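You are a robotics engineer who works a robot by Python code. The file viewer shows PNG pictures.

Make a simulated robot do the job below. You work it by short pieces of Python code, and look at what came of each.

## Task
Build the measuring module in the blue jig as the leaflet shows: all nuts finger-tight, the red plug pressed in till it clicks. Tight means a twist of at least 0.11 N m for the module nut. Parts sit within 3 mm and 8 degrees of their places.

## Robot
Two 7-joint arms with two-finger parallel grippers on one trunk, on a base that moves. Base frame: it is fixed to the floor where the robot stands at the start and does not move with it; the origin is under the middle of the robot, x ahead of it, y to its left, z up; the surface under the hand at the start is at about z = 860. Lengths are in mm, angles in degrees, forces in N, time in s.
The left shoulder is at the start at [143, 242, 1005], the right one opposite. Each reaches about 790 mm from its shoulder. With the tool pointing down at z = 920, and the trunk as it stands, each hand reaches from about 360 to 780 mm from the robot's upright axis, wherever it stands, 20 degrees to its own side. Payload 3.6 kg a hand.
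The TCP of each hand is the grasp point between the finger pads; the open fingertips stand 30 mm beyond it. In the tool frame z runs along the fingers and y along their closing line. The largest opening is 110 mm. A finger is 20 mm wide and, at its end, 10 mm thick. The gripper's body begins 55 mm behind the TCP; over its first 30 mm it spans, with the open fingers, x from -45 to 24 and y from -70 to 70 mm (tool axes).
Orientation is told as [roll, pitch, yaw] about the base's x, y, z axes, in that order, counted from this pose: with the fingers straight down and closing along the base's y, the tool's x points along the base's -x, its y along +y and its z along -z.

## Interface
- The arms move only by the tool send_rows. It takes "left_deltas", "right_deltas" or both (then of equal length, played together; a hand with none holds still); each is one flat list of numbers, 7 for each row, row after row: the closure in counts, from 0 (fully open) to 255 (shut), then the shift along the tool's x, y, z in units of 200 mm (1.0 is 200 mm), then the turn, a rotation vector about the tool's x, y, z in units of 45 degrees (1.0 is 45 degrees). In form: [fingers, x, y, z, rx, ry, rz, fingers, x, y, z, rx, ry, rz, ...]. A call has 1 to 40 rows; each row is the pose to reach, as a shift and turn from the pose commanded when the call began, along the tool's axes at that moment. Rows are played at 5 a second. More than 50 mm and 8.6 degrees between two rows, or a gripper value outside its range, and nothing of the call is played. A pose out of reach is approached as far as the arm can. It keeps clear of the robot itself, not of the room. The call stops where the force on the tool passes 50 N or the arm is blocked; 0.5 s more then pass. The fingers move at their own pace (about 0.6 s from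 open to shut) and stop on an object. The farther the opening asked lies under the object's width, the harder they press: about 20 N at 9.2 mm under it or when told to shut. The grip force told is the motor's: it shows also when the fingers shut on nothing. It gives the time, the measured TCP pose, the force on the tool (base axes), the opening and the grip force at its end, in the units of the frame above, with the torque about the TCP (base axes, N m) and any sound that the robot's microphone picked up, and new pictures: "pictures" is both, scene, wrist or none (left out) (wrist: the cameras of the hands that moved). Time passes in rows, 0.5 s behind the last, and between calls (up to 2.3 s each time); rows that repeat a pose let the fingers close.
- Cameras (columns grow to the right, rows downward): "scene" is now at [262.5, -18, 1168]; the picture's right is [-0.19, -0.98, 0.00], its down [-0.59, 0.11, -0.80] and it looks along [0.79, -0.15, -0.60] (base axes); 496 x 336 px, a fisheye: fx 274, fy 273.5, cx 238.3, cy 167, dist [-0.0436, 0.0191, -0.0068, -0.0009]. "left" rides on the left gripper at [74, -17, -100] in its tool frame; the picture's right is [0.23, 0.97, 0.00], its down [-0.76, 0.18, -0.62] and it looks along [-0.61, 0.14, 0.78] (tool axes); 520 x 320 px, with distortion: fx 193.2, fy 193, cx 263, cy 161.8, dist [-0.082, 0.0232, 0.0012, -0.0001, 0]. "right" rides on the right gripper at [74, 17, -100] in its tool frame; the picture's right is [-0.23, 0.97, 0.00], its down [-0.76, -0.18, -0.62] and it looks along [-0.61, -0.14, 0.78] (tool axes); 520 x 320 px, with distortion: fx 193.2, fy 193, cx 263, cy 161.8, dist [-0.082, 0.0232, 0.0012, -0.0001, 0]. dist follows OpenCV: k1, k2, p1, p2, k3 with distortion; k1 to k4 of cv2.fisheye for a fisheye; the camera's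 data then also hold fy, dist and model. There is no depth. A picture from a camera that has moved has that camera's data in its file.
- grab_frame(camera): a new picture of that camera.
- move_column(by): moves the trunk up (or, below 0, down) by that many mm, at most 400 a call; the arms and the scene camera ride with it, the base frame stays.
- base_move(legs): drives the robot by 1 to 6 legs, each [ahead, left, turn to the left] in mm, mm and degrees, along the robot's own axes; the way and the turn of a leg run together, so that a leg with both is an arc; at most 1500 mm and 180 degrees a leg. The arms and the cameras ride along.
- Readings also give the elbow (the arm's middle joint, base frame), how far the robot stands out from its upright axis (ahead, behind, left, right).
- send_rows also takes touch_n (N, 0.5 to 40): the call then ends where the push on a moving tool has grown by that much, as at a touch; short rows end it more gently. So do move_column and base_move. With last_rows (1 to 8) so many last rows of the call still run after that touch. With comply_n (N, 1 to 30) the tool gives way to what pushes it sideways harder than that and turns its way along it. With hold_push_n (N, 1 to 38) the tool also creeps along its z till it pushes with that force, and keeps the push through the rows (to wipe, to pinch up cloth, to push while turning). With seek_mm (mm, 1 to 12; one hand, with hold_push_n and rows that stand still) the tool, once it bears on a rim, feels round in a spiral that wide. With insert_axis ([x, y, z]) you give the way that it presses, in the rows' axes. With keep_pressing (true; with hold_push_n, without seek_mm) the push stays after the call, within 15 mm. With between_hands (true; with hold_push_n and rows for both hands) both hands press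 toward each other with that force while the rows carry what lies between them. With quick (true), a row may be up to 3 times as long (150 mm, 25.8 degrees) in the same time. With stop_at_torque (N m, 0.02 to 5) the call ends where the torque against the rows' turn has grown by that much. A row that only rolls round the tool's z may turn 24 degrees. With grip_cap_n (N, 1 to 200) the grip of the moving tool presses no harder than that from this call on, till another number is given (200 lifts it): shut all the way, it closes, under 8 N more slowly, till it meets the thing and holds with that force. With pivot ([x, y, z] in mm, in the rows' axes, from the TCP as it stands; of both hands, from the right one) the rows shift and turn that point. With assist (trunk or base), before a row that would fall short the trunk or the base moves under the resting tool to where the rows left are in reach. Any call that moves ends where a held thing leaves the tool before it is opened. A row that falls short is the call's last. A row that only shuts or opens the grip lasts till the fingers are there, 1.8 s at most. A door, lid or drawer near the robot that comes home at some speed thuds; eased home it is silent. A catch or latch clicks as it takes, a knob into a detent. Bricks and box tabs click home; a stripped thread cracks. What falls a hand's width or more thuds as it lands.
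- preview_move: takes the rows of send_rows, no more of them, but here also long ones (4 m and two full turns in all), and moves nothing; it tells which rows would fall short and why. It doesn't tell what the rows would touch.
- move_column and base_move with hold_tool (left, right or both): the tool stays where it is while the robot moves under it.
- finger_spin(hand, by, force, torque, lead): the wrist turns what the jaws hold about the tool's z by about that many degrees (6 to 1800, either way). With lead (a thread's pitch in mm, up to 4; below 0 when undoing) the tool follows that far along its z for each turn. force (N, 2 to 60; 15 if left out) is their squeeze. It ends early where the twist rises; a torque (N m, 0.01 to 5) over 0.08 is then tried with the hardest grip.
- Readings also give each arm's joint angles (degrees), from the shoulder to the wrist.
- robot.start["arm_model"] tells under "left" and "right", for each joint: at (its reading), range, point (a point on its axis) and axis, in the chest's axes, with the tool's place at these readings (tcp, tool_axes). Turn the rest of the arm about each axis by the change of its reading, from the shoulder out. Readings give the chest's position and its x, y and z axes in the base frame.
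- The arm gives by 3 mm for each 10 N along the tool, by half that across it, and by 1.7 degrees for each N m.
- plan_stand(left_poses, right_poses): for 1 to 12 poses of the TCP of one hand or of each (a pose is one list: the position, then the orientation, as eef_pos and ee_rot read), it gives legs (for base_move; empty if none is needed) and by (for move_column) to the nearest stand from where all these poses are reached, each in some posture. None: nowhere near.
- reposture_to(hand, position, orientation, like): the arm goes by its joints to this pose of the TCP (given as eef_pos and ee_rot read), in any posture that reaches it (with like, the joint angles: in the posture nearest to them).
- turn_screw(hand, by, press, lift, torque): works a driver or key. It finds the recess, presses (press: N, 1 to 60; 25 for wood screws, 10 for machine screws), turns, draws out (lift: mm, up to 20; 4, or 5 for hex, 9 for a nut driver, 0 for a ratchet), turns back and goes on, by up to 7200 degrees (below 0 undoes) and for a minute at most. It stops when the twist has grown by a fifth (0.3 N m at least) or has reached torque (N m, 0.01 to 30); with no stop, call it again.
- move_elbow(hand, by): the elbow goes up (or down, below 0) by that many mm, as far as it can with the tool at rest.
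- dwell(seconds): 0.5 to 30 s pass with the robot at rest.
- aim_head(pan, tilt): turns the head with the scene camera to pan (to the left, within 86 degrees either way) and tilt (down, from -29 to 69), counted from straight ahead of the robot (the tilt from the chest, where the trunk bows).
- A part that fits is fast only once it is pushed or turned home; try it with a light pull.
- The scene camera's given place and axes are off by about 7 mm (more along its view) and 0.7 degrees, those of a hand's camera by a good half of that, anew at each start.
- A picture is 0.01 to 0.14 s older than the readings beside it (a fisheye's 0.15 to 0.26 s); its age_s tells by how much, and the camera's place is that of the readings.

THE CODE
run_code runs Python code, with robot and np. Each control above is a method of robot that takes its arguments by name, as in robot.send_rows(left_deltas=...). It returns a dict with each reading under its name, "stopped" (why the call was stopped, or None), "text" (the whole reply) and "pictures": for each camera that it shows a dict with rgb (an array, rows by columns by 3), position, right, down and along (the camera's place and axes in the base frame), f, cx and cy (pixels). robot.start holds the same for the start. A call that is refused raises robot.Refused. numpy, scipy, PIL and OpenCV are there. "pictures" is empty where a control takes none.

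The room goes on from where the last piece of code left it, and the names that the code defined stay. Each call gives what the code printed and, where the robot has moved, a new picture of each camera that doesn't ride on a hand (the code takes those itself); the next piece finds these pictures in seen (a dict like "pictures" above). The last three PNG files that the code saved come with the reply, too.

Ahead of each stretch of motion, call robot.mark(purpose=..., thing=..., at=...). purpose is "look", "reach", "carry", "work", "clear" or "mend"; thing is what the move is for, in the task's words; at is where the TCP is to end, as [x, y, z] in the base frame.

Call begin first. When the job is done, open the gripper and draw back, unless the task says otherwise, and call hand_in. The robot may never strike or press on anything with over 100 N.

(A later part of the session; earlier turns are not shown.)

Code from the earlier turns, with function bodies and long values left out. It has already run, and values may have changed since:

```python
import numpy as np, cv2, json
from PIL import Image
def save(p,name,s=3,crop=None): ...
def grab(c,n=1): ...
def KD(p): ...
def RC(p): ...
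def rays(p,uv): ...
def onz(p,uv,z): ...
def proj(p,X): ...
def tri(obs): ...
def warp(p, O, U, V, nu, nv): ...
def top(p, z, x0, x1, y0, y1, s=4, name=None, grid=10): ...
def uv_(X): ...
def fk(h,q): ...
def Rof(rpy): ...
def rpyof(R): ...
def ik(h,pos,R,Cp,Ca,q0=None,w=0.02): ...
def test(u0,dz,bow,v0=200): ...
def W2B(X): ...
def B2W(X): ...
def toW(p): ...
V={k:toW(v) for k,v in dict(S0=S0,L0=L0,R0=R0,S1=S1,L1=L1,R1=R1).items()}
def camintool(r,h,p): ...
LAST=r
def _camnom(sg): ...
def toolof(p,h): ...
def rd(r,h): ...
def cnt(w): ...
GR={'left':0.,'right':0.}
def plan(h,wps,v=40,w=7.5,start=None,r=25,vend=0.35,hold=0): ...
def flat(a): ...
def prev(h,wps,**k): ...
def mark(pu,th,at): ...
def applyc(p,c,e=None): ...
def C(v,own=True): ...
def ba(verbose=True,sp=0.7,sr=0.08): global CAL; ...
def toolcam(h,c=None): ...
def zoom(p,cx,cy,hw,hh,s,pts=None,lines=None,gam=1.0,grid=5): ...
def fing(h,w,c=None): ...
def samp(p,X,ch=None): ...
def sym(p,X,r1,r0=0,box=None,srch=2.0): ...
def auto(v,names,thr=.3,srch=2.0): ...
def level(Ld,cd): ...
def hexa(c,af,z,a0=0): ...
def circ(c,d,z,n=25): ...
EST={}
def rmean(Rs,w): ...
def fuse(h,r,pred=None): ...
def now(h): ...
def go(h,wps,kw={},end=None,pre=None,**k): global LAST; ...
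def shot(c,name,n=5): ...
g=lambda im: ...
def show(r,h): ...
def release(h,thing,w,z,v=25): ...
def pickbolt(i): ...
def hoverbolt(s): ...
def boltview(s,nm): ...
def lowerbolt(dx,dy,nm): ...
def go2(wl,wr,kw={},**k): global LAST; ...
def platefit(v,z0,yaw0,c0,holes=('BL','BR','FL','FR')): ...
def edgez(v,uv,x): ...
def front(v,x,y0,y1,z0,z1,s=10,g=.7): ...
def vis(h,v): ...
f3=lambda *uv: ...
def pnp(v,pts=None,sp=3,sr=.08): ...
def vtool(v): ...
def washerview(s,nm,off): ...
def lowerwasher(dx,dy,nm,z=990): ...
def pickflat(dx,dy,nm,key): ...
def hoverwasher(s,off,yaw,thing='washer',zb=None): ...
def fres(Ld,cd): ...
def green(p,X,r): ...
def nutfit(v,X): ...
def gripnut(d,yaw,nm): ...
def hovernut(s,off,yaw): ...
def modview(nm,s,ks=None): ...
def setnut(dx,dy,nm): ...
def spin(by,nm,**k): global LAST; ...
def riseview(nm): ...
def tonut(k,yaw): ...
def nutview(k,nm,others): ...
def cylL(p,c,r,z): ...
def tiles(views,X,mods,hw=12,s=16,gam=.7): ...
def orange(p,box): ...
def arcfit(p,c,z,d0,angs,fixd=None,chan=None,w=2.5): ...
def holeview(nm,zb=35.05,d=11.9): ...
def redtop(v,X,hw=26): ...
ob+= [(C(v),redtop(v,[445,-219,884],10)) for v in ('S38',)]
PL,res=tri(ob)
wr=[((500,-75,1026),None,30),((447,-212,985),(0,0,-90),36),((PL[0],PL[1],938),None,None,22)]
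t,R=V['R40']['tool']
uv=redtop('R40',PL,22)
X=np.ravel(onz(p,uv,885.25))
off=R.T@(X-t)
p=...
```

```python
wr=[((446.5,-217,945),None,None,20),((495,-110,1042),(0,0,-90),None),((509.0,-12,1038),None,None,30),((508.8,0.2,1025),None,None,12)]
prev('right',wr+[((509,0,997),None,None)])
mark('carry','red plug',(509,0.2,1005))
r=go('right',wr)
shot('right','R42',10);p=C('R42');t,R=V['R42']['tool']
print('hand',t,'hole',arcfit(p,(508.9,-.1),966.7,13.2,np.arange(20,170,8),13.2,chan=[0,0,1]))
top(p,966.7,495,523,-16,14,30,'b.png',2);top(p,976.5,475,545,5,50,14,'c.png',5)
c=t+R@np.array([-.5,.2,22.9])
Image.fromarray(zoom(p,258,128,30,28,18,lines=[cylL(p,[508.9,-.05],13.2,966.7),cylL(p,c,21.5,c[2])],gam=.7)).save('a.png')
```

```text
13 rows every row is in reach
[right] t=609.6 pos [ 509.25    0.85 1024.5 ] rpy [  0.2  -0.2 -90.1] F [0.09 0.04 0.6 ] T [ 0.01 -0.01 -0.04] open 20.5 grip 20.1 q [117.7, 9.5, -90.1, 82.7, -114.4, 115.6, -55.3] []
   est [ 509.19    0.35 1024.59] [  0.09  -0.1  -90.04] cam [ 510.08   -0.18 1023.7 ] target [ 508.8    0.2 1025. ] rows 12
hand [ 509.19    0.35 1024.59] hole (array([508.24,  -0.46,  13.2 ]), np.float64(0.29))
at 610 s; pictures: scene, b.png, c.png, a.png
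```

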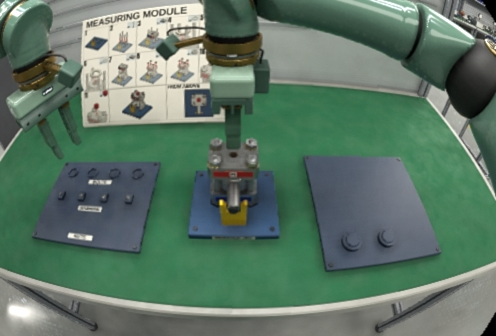

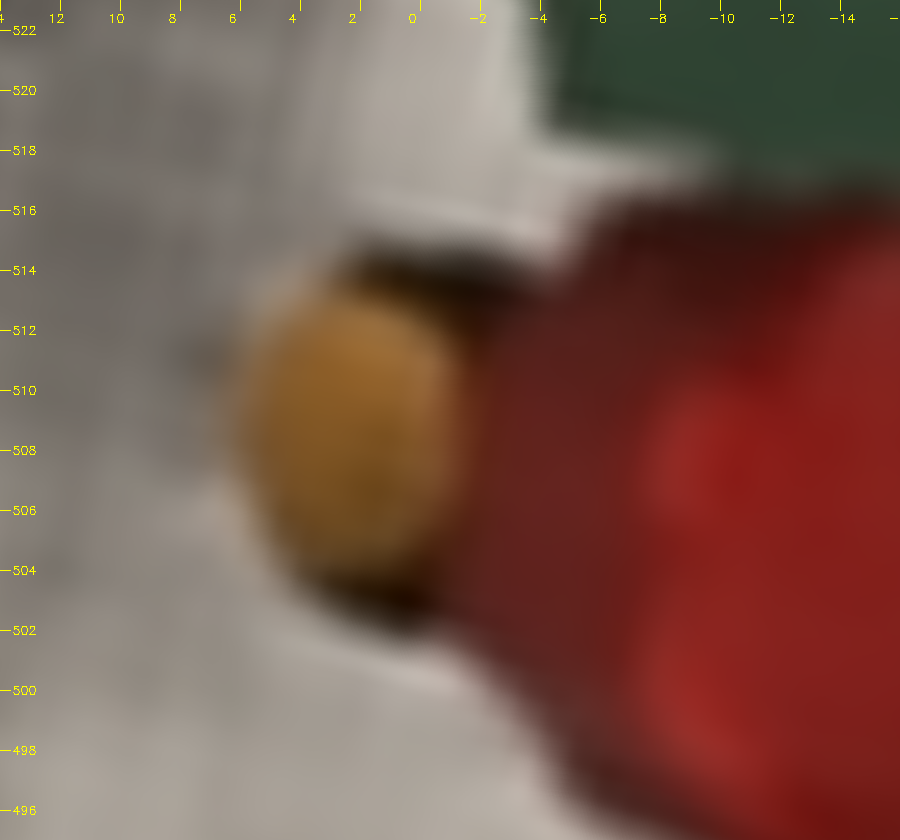

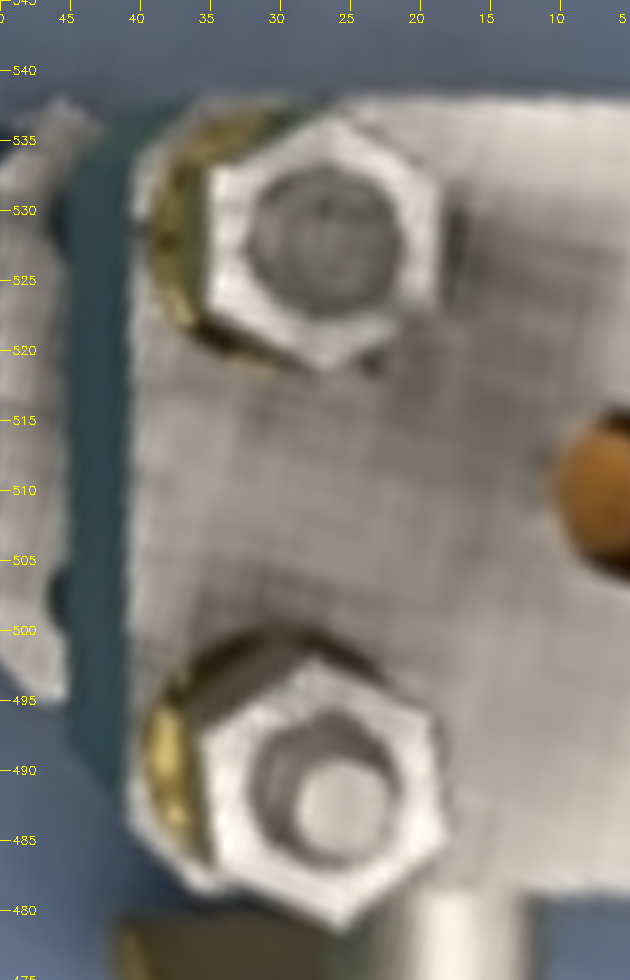

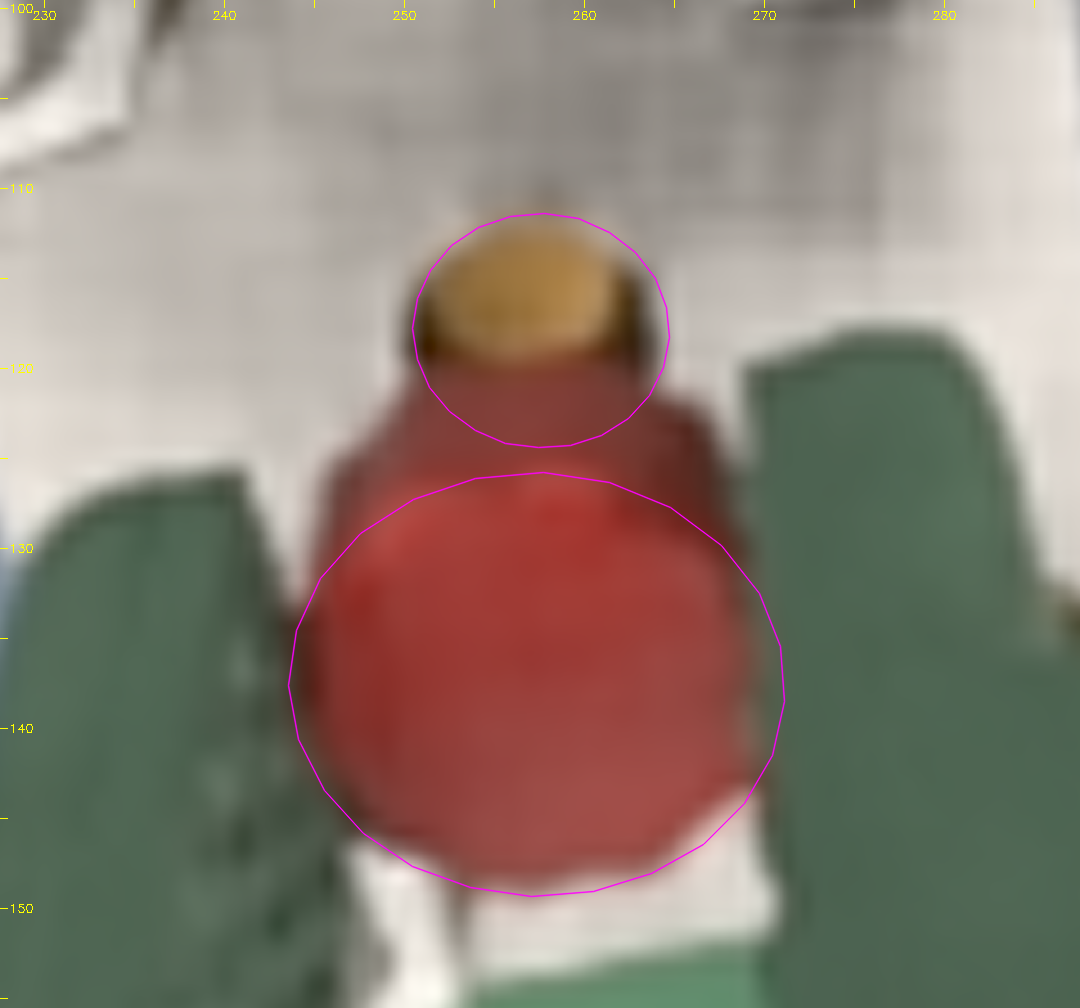

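```python
t=EST['right'][0];tg=t[:2]+[-1.05,-.5]
r=go('right',[((*tg,1009.5),(0,0,-90),None,6)])
def nutoff(nm):
    p=C(nm);o=[]
    for c in ((528.6,27.1),(488.9,27.2)):
        X,k=sym(p,[c[0],c[1],976.5],8.0,4.6,srch=1.5);f,s=arcfit(p,X[:2],976.5,11.0,np.arange(0,200,10),11.0,w=1.4);o.append(f[:2]);print(nm,X[:2].round(2),round(k,2),f,s)
    return np.array(o)
shot('right','R43',10)
N={v:nutoff(v) for v in ('R35','R36','R37','R42','R43')}
for v in N: print(v,(N[v]-N['R35']).round(2).tolist(),V[v]['tool'][0])
top(C('R43'),976.5,475,545,5,50,14,'c.png',5)
```

```text
[right] t=610.6 pos [ 508.76   -1.32 1010.4 ] rpy [  0.2  -0.2 -90.1] F [ 0.22 -0.78  0.7 ] T [ 0.    0.04 -0.01] open 20.5 grip 20.0 q [116.0, 10.0, -90.4, 84.4, -115.2, 114.2, -53.5] []
   est [ 508.2    -0.62 1009.87] [  0.08  -0.09 -90.03] cam [ 507.36   -0.56 1009.87] target [ 508.14   -0.15 1009.5 ] rows 4
R35 [528.46  27.35] 0.22 [528.58  27.85  11.  ] 0.18
R35 [489.18  27.43] 0.37 [489.16  27.64  11.  ] 0.3
R36 [528.34  27.53] 0.63 [528.42  27.95  11.  ] 1.39
R36 [489.29  27.46] 0.68 [489.36  27.71  11.  ] 0.44
R37 [528.82  26.87] 0.46 [529.07  27.88  11.  ] 0.41
R37 [489.59  27.  ] 0.53 [489.58  27.21  11.  ] 0.51
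R42 [527.59  26.77] 0.26 [527.76  27.17  11.  ] 0.15
R42 [488.57  26.85] 0.45 [488.46  26.93  11.  ] 0.28
R43 [528.88  26.62] 0.47 [529.22  27.9   11.  ] 0.59
R43 [489.83  26.74] 0.55 [489.75  26.93  11.  ] 0.27
R35 [[0.0, 0.0], [0.0, 0.0]] [ 509.94   -0.68 1017.49]
R36 [[-0.16, 0.1], [0.2, 0.07]] [ 509.4     0.05 1003.63]
R37 [[0.49, 0.03], [0.42, -0.43]] [508.75  -0.11 997.95]
R42 [[-0.82, -0.68], [-0.7, -0.71]] [ 509.19    0.35 1024.59]
R43 [[0.64, 0.05], [0.59, -0.71]] [ 508.2    -0.62 1009.87]
at 611 s; pictures: scene, c.png
```

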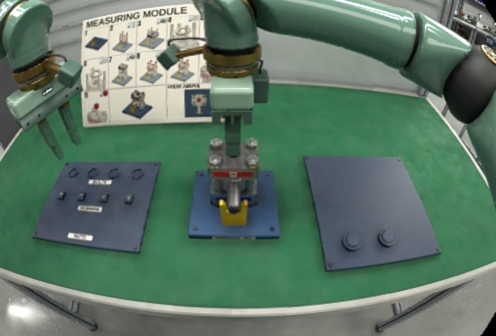

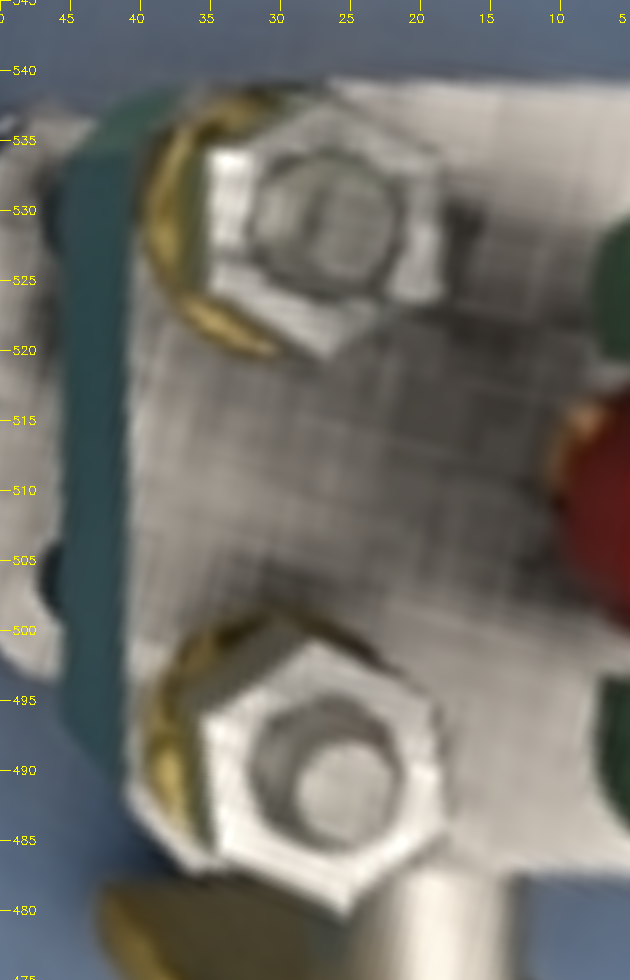

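```python
t=EST['right'][0];tg=t[:2]+[1.1,.2]
r=go('right',[((*tg,t[2]-1.0),None,None,1.0),((*tg,1000),None,None,1.2)],kw=dict(touch_n=3),r=.3)
shot('right','R44',10);N['R44']=nutoff('R44');print((N['R44']-N['R35']).round(2).tolist())
p=C('R44');t,R=V['R44']['tool'];c=t+R@np.array([-.3,.1,22.9])
Image.fromarray(zoom(p,258,128,30,28,18,lines=[cylL(p,c,21.5,c[2])],gam=.7)).save('a.png')
```

```text
[right] t=613.2 pos [ 507.83   -0.41 1001.1 ] rpy [  0.2  -0.1 -90. ] F [0.23 0.75 0.1 ] T [ 0.    0.   -0.02] open 20.5 grip 19.9 q [114.2, 10.2, -89.5, 84.8, -117.3, 114.7, -53.5] ["stopped in row 11 (right hand): the force on the tool changed by as much as was asked; the commanded pose now lies on the row's line, as far along as the tool got"]
   est [ 508.31   -0.43 1000.99] [  0.12  -0.09 -90.02] cam [ 509.17   -0.47 1000.79] target [ 509.3    -0.42 1000.  ] rows 11
R44 [528.74  26.91] 0.98 [528.72  28.    11.  ] 0.47
R44 [489.52  27.18] 0.63 [489.54  27.5   11.  ] 0.47
[[0.14, 0.15], [0.38, -0.14]]
at 613 s; pictures: scene, a.png
```

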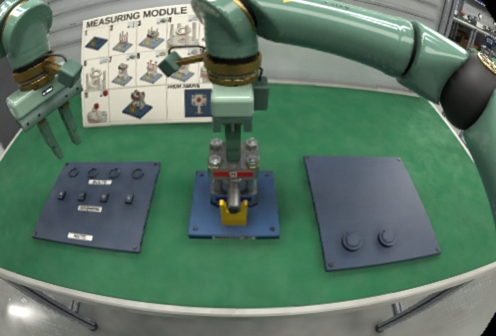

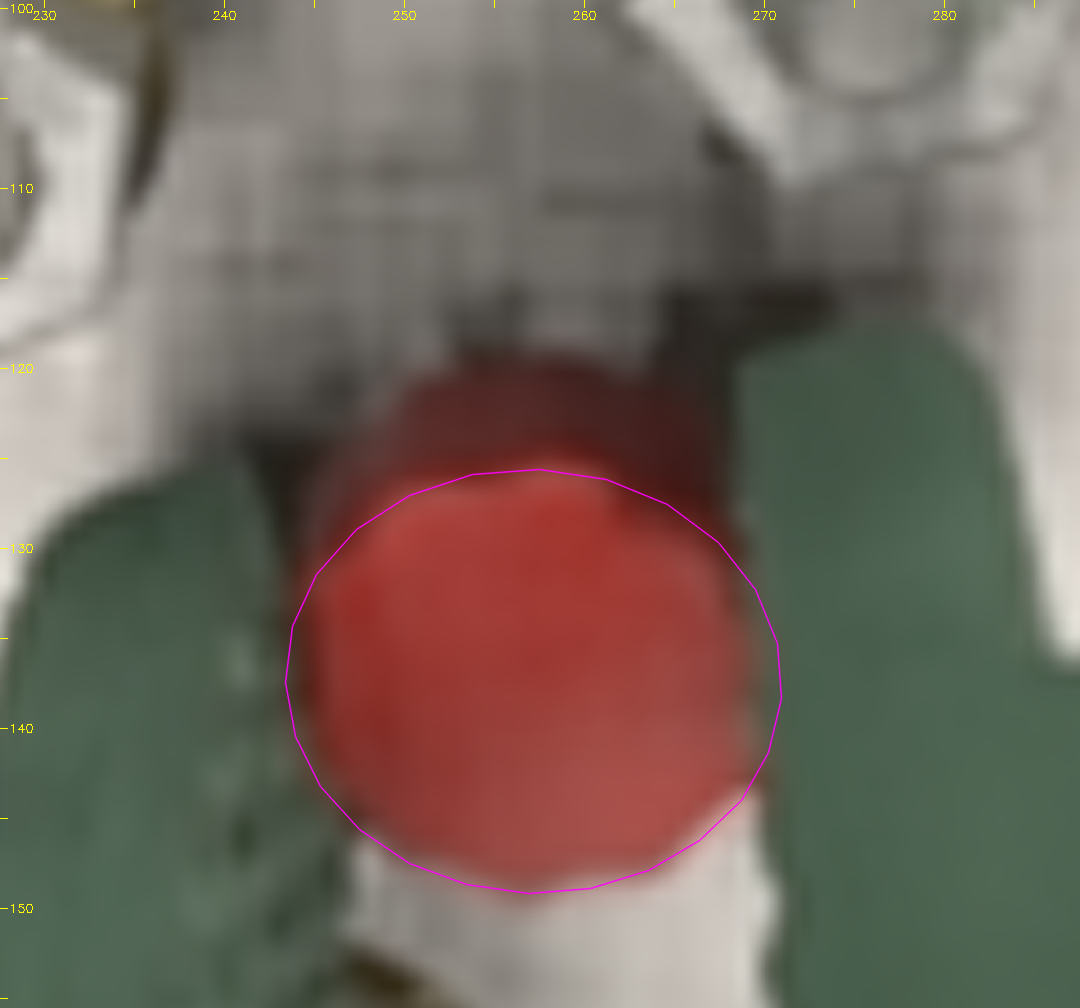

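```python
print(LAST['text'][-500:])
t=EST['right'][0];mark('work','red plug',(t[0],t[1],999))
r=robot.send_rows(right_deltas=[255,0,0,0,0,0,0]*8,hold_push_n=20);LAST=r;show(r,'right');fuse('right',r);print(EST['right'][0]);print(r['text'])
shot('right','R45',10);p=C('R45');t,R=V['R45']['tool'];c=t+R@np.array([-.3,.1,22.9])
Image.fromarray(zoom(p,258,128,30,28,18,lines=[cylL(p,c,21.5,c[2])],gam=.7)).save('a.png')
```

```text
w a turn about the tool's z of: [250.0, -120.0]
trunk travel left (down, up): [-225.0, 538.0]
robot x, y, heading: [227.0, 117.8, -23.4]
stands out: [567.0, 320.0, 548.0, 326.0]
chest position: [303.4, 86.7, 1112.7]
chest axes: [[0.8939, -0.3885, -0.2238], [0.3986, 0.9171, -0.0002], [0.2053, -0.089, 0.9746]]
head pan, tilt: [0.0, 45.9]
stopped in row 11 (right hand): the force on the tool changed by as much as was asked; the commanded pose now lies on the row's line, as far along as the tool got
[right] t=615.0 pos [509.45   0.39 999.7 ] rpy [  0.4  -0.1 -90.2] F [ 0.85 -1.49 19.4 ] T [-0.    0.01 -0.01] open 20.5 grip 20.4 q [113.9, 10.2, -89.5, 84.9, -117.5, 114.2, -53.1] ['heard: snap']
[509.22  -0.04 999.47]
t: 615.0
left_eef_pos: [781.1, 177.1, 1033.1]
left_ee_rot: [0.0, 0.1, 35.9]
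left_wrist_force: [-0.4, -0.7, 0.3]
left_mean force: [0.17, -0.07, 0.04]
left_torque: [0.05, 0.01, -0.01]
left_opening: 27.4
left_grasp_force: 0.1
left_joint angles: [140.1, 52.2, -116.6, 106.9, -101.5, 106.3, -105.3]
left_elbow: [667.3, 444.9, 1223.4]
right_eef_pos: [696.1, -80.7, 999.7]
right_ee_rot: [0.4, -0.1, -113.2]
right_wrist_force: [0.2, -1.7, 19.4]
right_mean force: [1.26, -1.72, 16.7]
right_torque: [0.0, 0.01, -0.01]
right_opening: 20.5
right_grasp_force: 20.4
right_joint angles: [113.9, 10.2, -89.5, 84.9, -117.5, 114.2, -53.1]
right_elbow: [492.7, -287.3, 1167.3]
right joints allow a turn about the tool's z of: [250.0, -120.0]
trunk travel left (down, up): [-225.0, 538.0]
robot x, y, heading: [227.0, 117.8, -23.4]
stands out: [566.0, 320.0, 547.0, 326.0]
chest position: [301.9, 89.7, 1110.9]
chest axes: [[0.8941, -0.3885, -0.2228], [0.3986, 0.9171, 0.0], [0.2044, -0.0888, 0.9749]]
head pan, tilt: [0.0, 45.9]
heard: snap
at 615 s; pictures: scene, a.png
```

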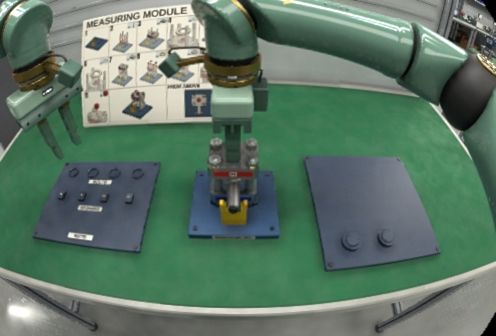

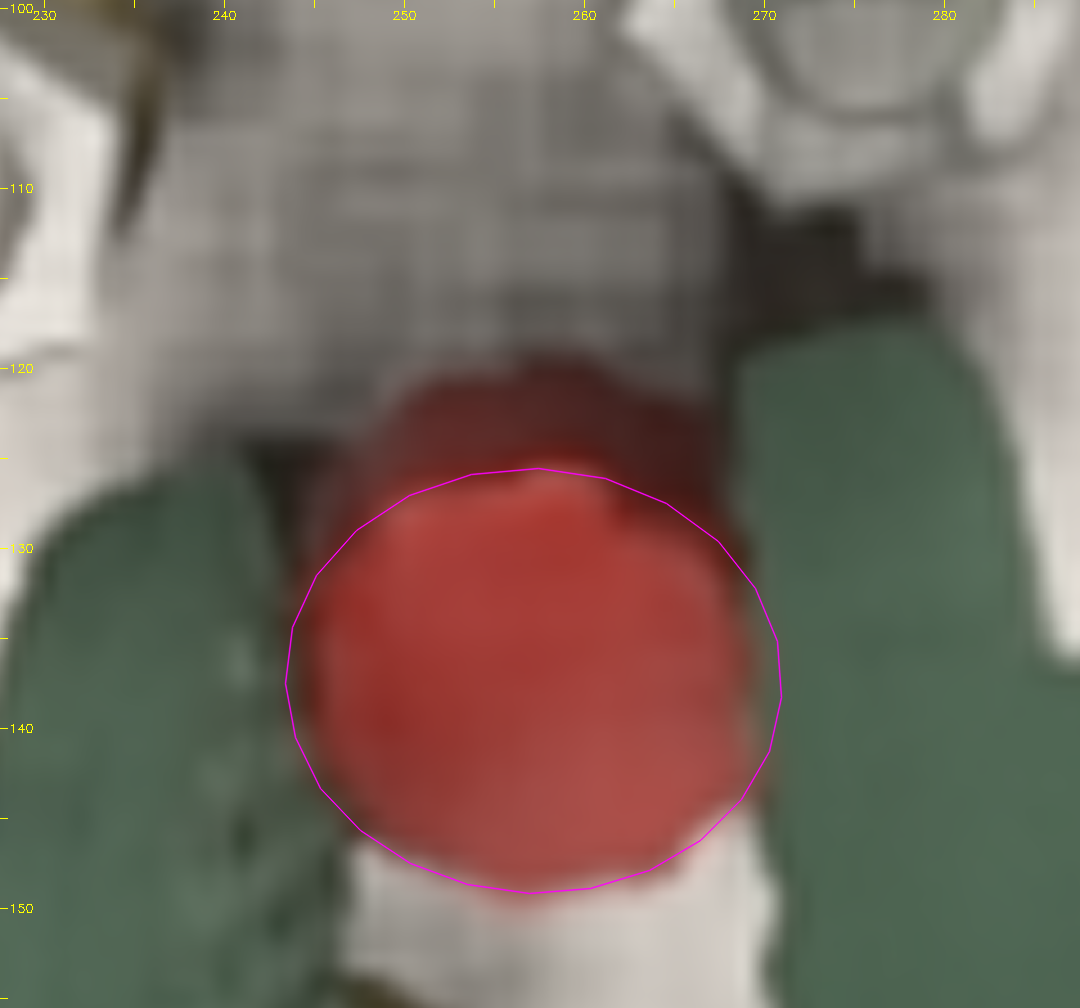

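```python
r=robot.dwell(seconds=0.5);show(r,'right');print(r['right_mean force'],r['right_eef_pos'])
```

```text
[right] t=615.5 pos [509.45   0.39 999.7 ] rpy [  0.4  -0.1 -90.2] F [ 2.52 -0.56 19.4 ] T [-0.05 -0.01 -0.06] open 20.5 grip 20.2 q [113.9, 10.2, -89.5, 84.9, -117.5, 114.2, -53.1] []
[1.48, -2.01, 18.33] [696.1, -80.7, 999.7]
at 616 s; pictures: scene
```

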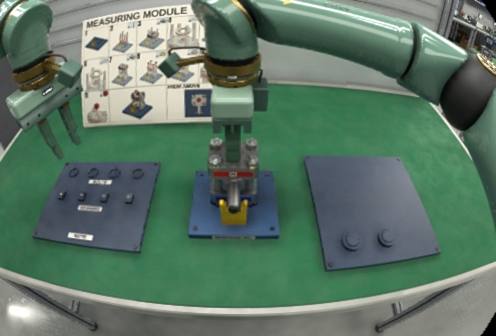

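```python
t=EST['right'][0];mark('work','red plug',(t[0],t[1],1000.5))
def up(d,n):
    rows=[[255,0,0,-d*(i+1)/n/200,0,0,0] for i in range(n)]
    r=robot.send_rows(right_deltas=flat(np.array(rows)));show(r,'right');return r
r=up(1.5,1);F=r['right_wrist_force'][2]
if F>8:
    r=up(min((F+3)*.27,5.0),3);F=r['right_wrist_force'][2]
print(F)
```

```text
[right] t=615.8 pos [509.58   0.33 999.7 ] rpy [  0.1   0.  -90.1] F [-0.37 -0.92 15.4 ] T [ 0.01  0.06 -0.01] open 20.5 grip 20.2 q [113.9, 10.1, -89.5, 84.7, -117.4, 114.3, -53.3] []
[right] t=616.5 pos [509.67   0.37 999.7 ] rpy [  0.1  -0.1 -90. ] F [ 0.56 -0.3   5.2 ] T [ 0.   -0.01 -0.04] open 20.5 grip 19.7 q [114.1, 10.2, -89.6, 84.9, -117.3, 114.4, -53.2] []
5.2
at 617 s; pictures: scene
```

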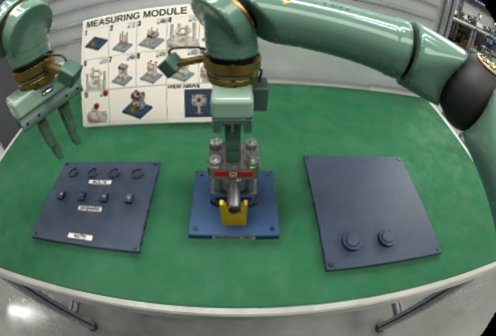

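```python
rows=[[255,0,0,-d/200,0,0,0] for d in (1.1,2.1,2.9,2.9,2.9)]
r=robot.send_rows(right_deltas=flat(np.array(rows)));show(r,'right');print(r['right_mean force'])
```

```text
[right] t=617.6 pos [509.67   0.37 999.7 ] rpy [  0.   -0.1 -90. ] F [ 1.   -0.55 -1.2 ] T [ 0.05 -0.06  0.02] open 20.5 grip 20.0 q [114.1, 10.2, -89.6, 84.9, -117.2, 114.4, -53.2] []
[0.77, -0.77, -1.6]
at 618 s; pictures: scene
```

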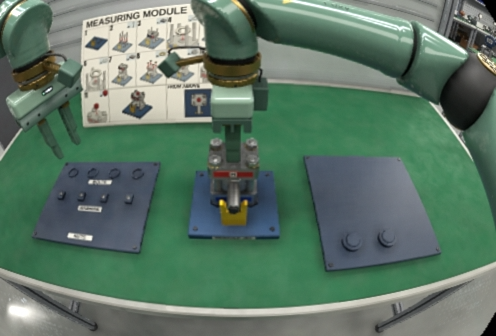

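```python
fuse('right',r)
r=release('right','red plug',34,1036,v=18)
shot('right','R46',10);p=C('R46')
Image.fromarray(zoom(p,255,105,65,55,8,lines=[cylL(p,[509,-.4],21.5,966.7+10.8),cylL(p,[509,-.4],21.5,966.7)],gam=.8)).save('a.png');save(p,'b.png',2)
```

```text
[right] t=619.0 pos [ 508.03    1.42 1036.4 ] rpy [  0.   -0.1 -90. ] F [ 0.28 -1.18  0.1 ] T [-0.02  0.   -0.01] open 33.6 grip 0.1 q [118.5, 9.4, -89.0, 82.4, -114.8, 117.5, -56.2] []
   est [ 508.31    0.67 1036.11] [  0.03  -0.08 -90.01] cam [ 506.95    0.78 1035.87] target [ 509.04    0.1  1036.  ] rows 4
at 619 s; pictures: scene, a.png, b.png
```

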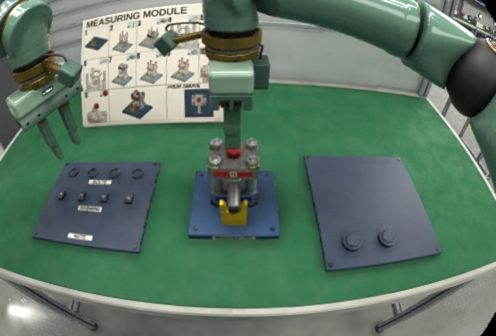

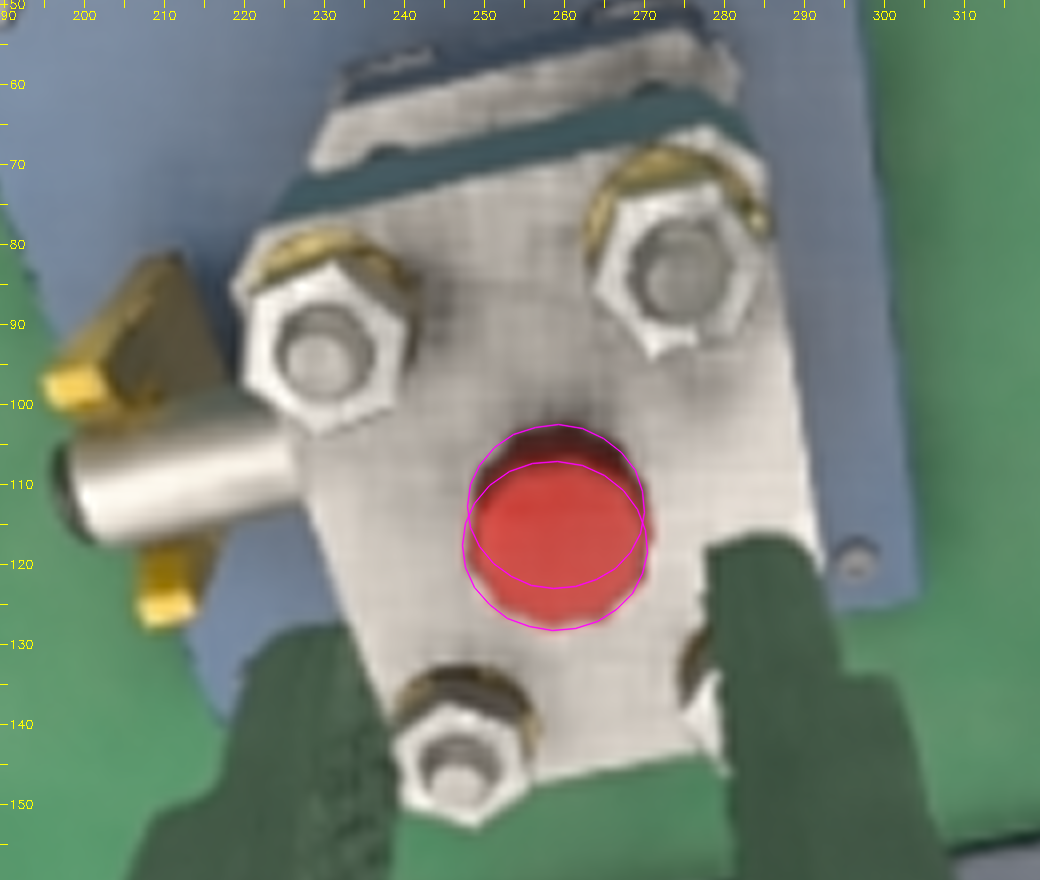

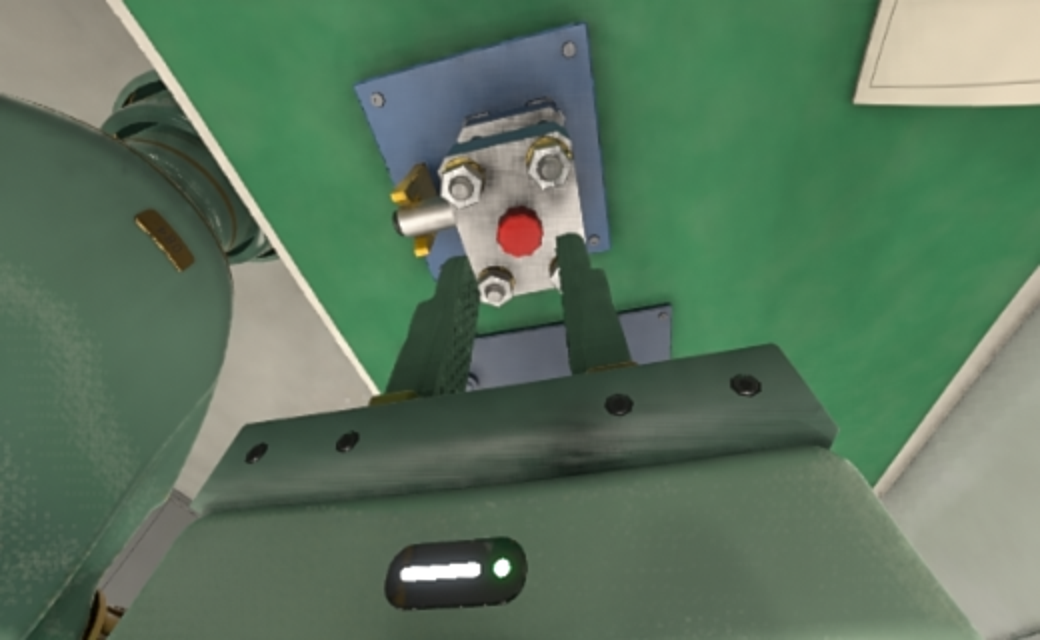

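```python
wr=[((503,-50,1052),None,45),((475,-260,1055),None,70)]
prev('right',wr)
mark('clear','red plug',(475,-260,1055))
r=go('right',wr)
s=shot('scene','S47',12);Image.fromarray(zoom(C('S47'),234,185,55,60,8,gam=.8)).save('a.png')
shot('left','L70',10);shot('right','R47',10)
Image.fromarray(np.vstack([cv2.resize(np.clip(V[v]['f32'],0,255).astype(np.uint8),None,fx=2,fy=2,interpolation=cv2.INTER_CUBIC) for v in ('L70','R47')])).save('b.png')
Image.fromarray(zoom(C('S47'),160,62,82,64,7)).save('c.png')
```

```text
8 rows every row is in reach
[right] t=621.4 pos [ 474.81 -260.7  1056.3 ] rpy [  0.1   0.3 -90. ] F [-0.62  0.17 -0.2 ] T [ 0.   -0.01  0.05] open 69.7 grip 0.1 q [127.2, 53.4, -94.8, 107.6, -114.6, 123.3, -78.3] []
   est [ 474.89 -260.28 1055.59] [  0.08   0.12 -90.  ] cam [ 474.73 -260.27 1055.83] target [ 475. -260. 1055.] rows 8
at 621 s; pictures: scene, a.png, b.png, c.png
```

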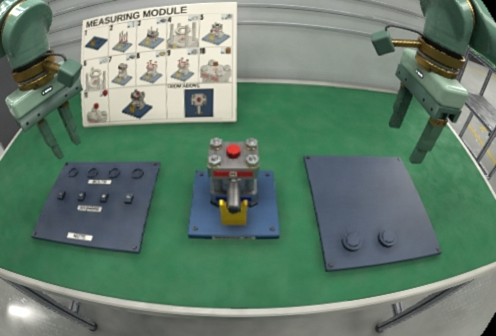

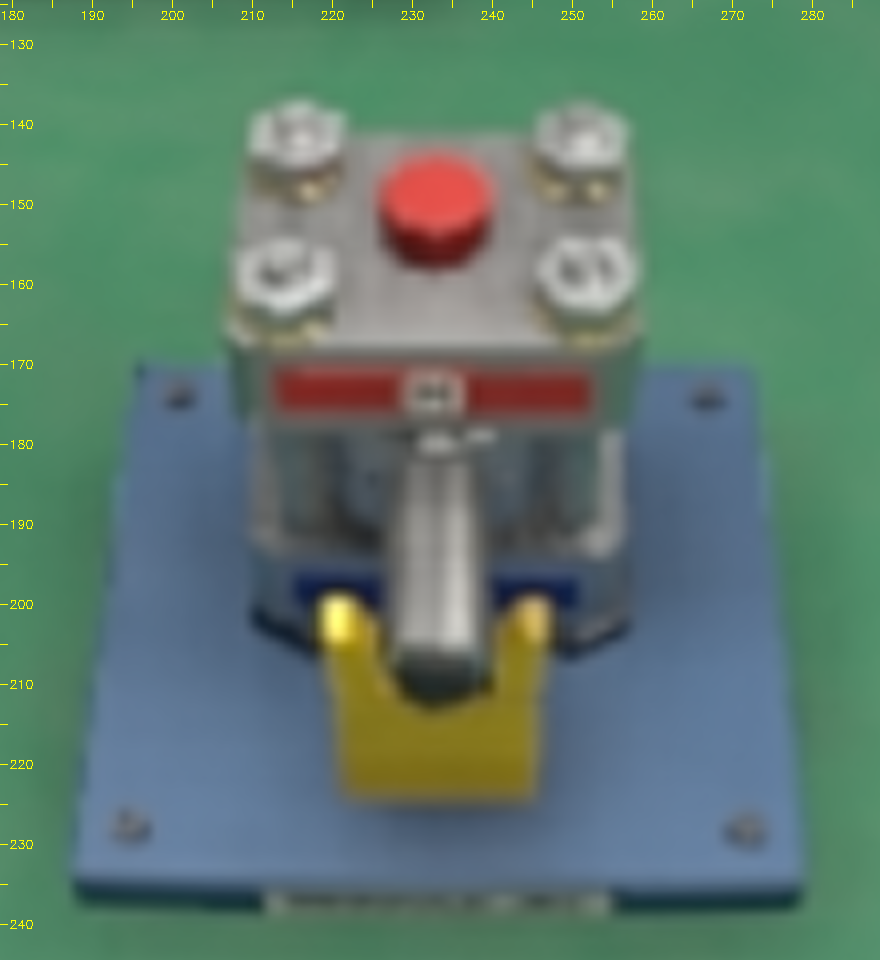

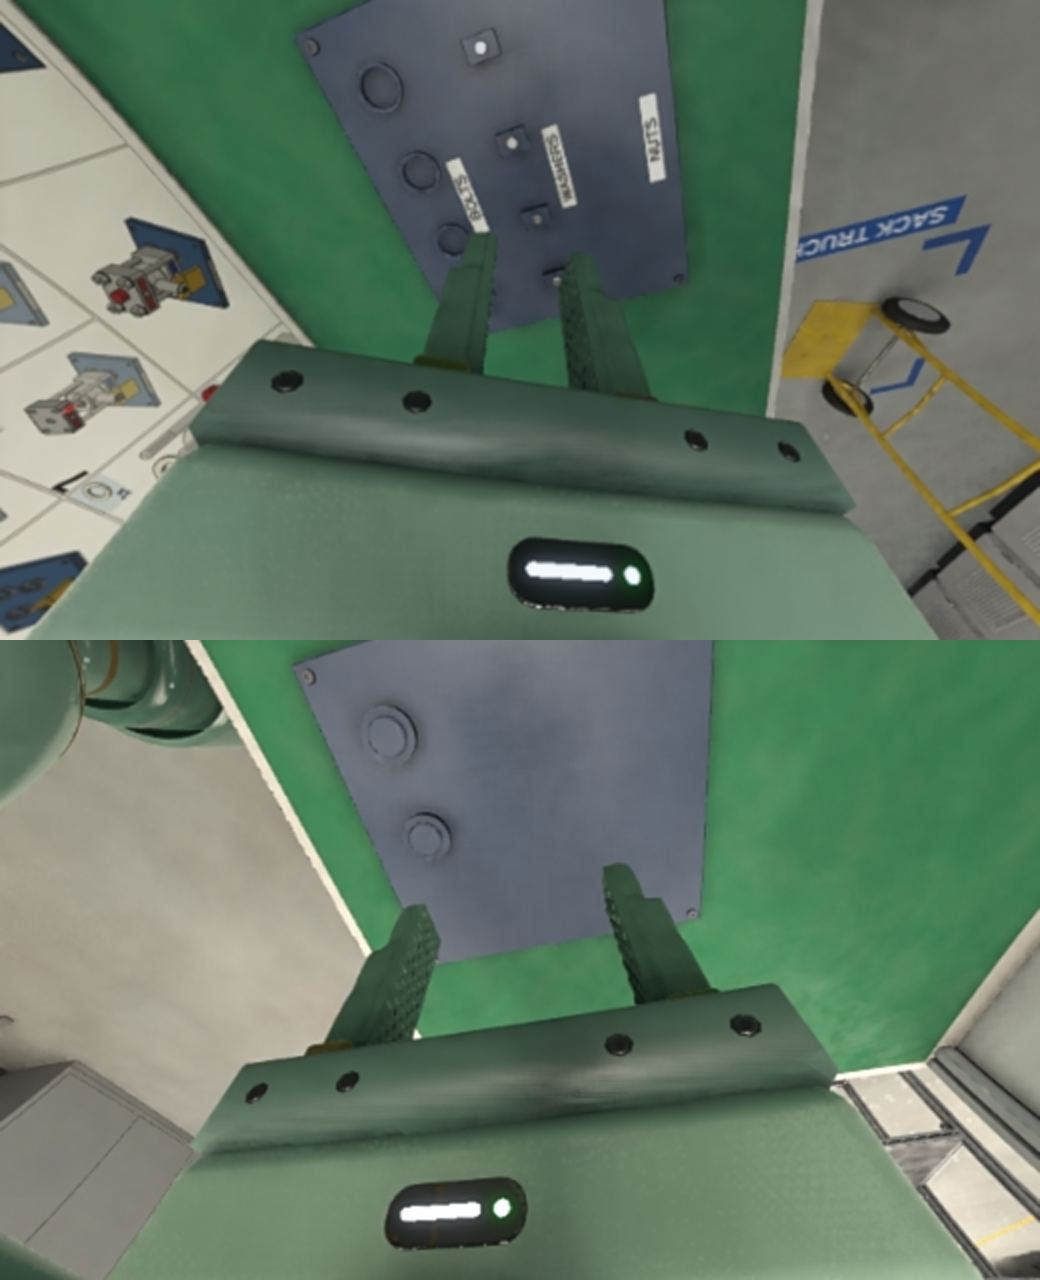

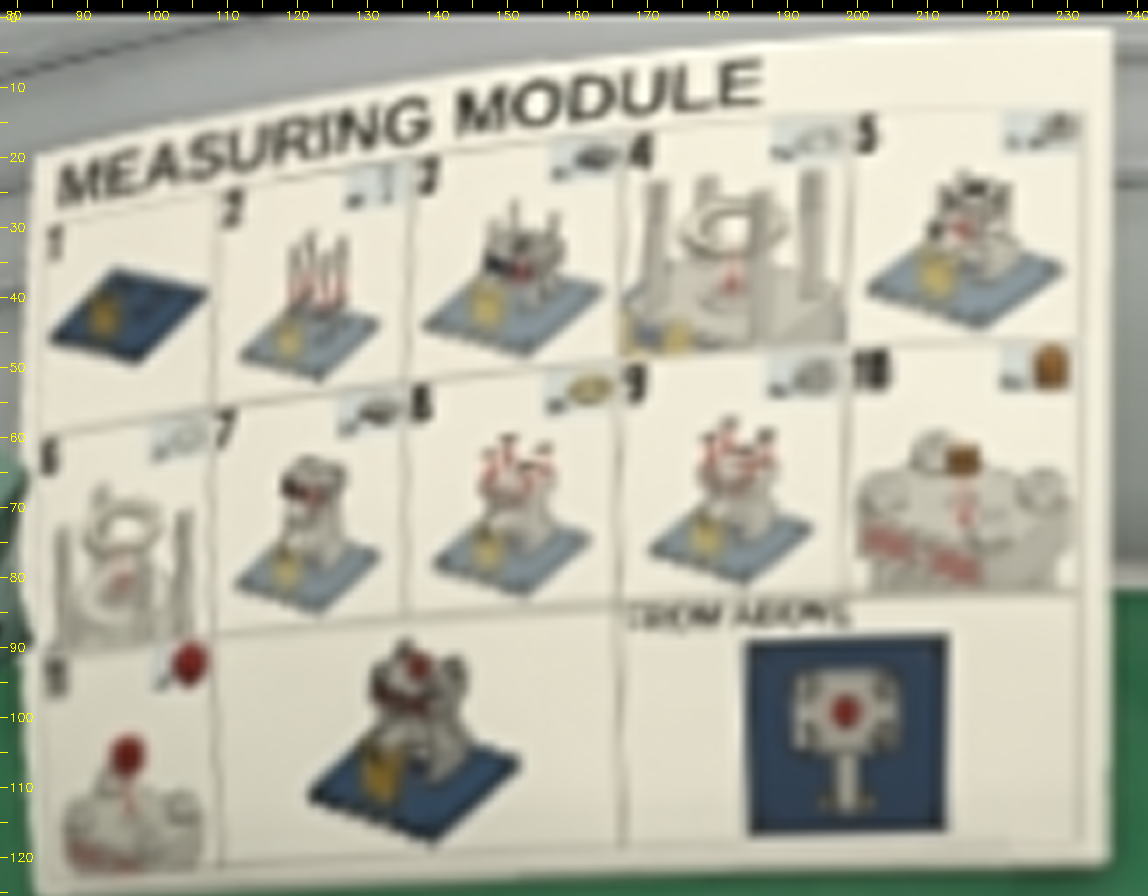

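Request:
hand_in()

```text
Handed in.
```

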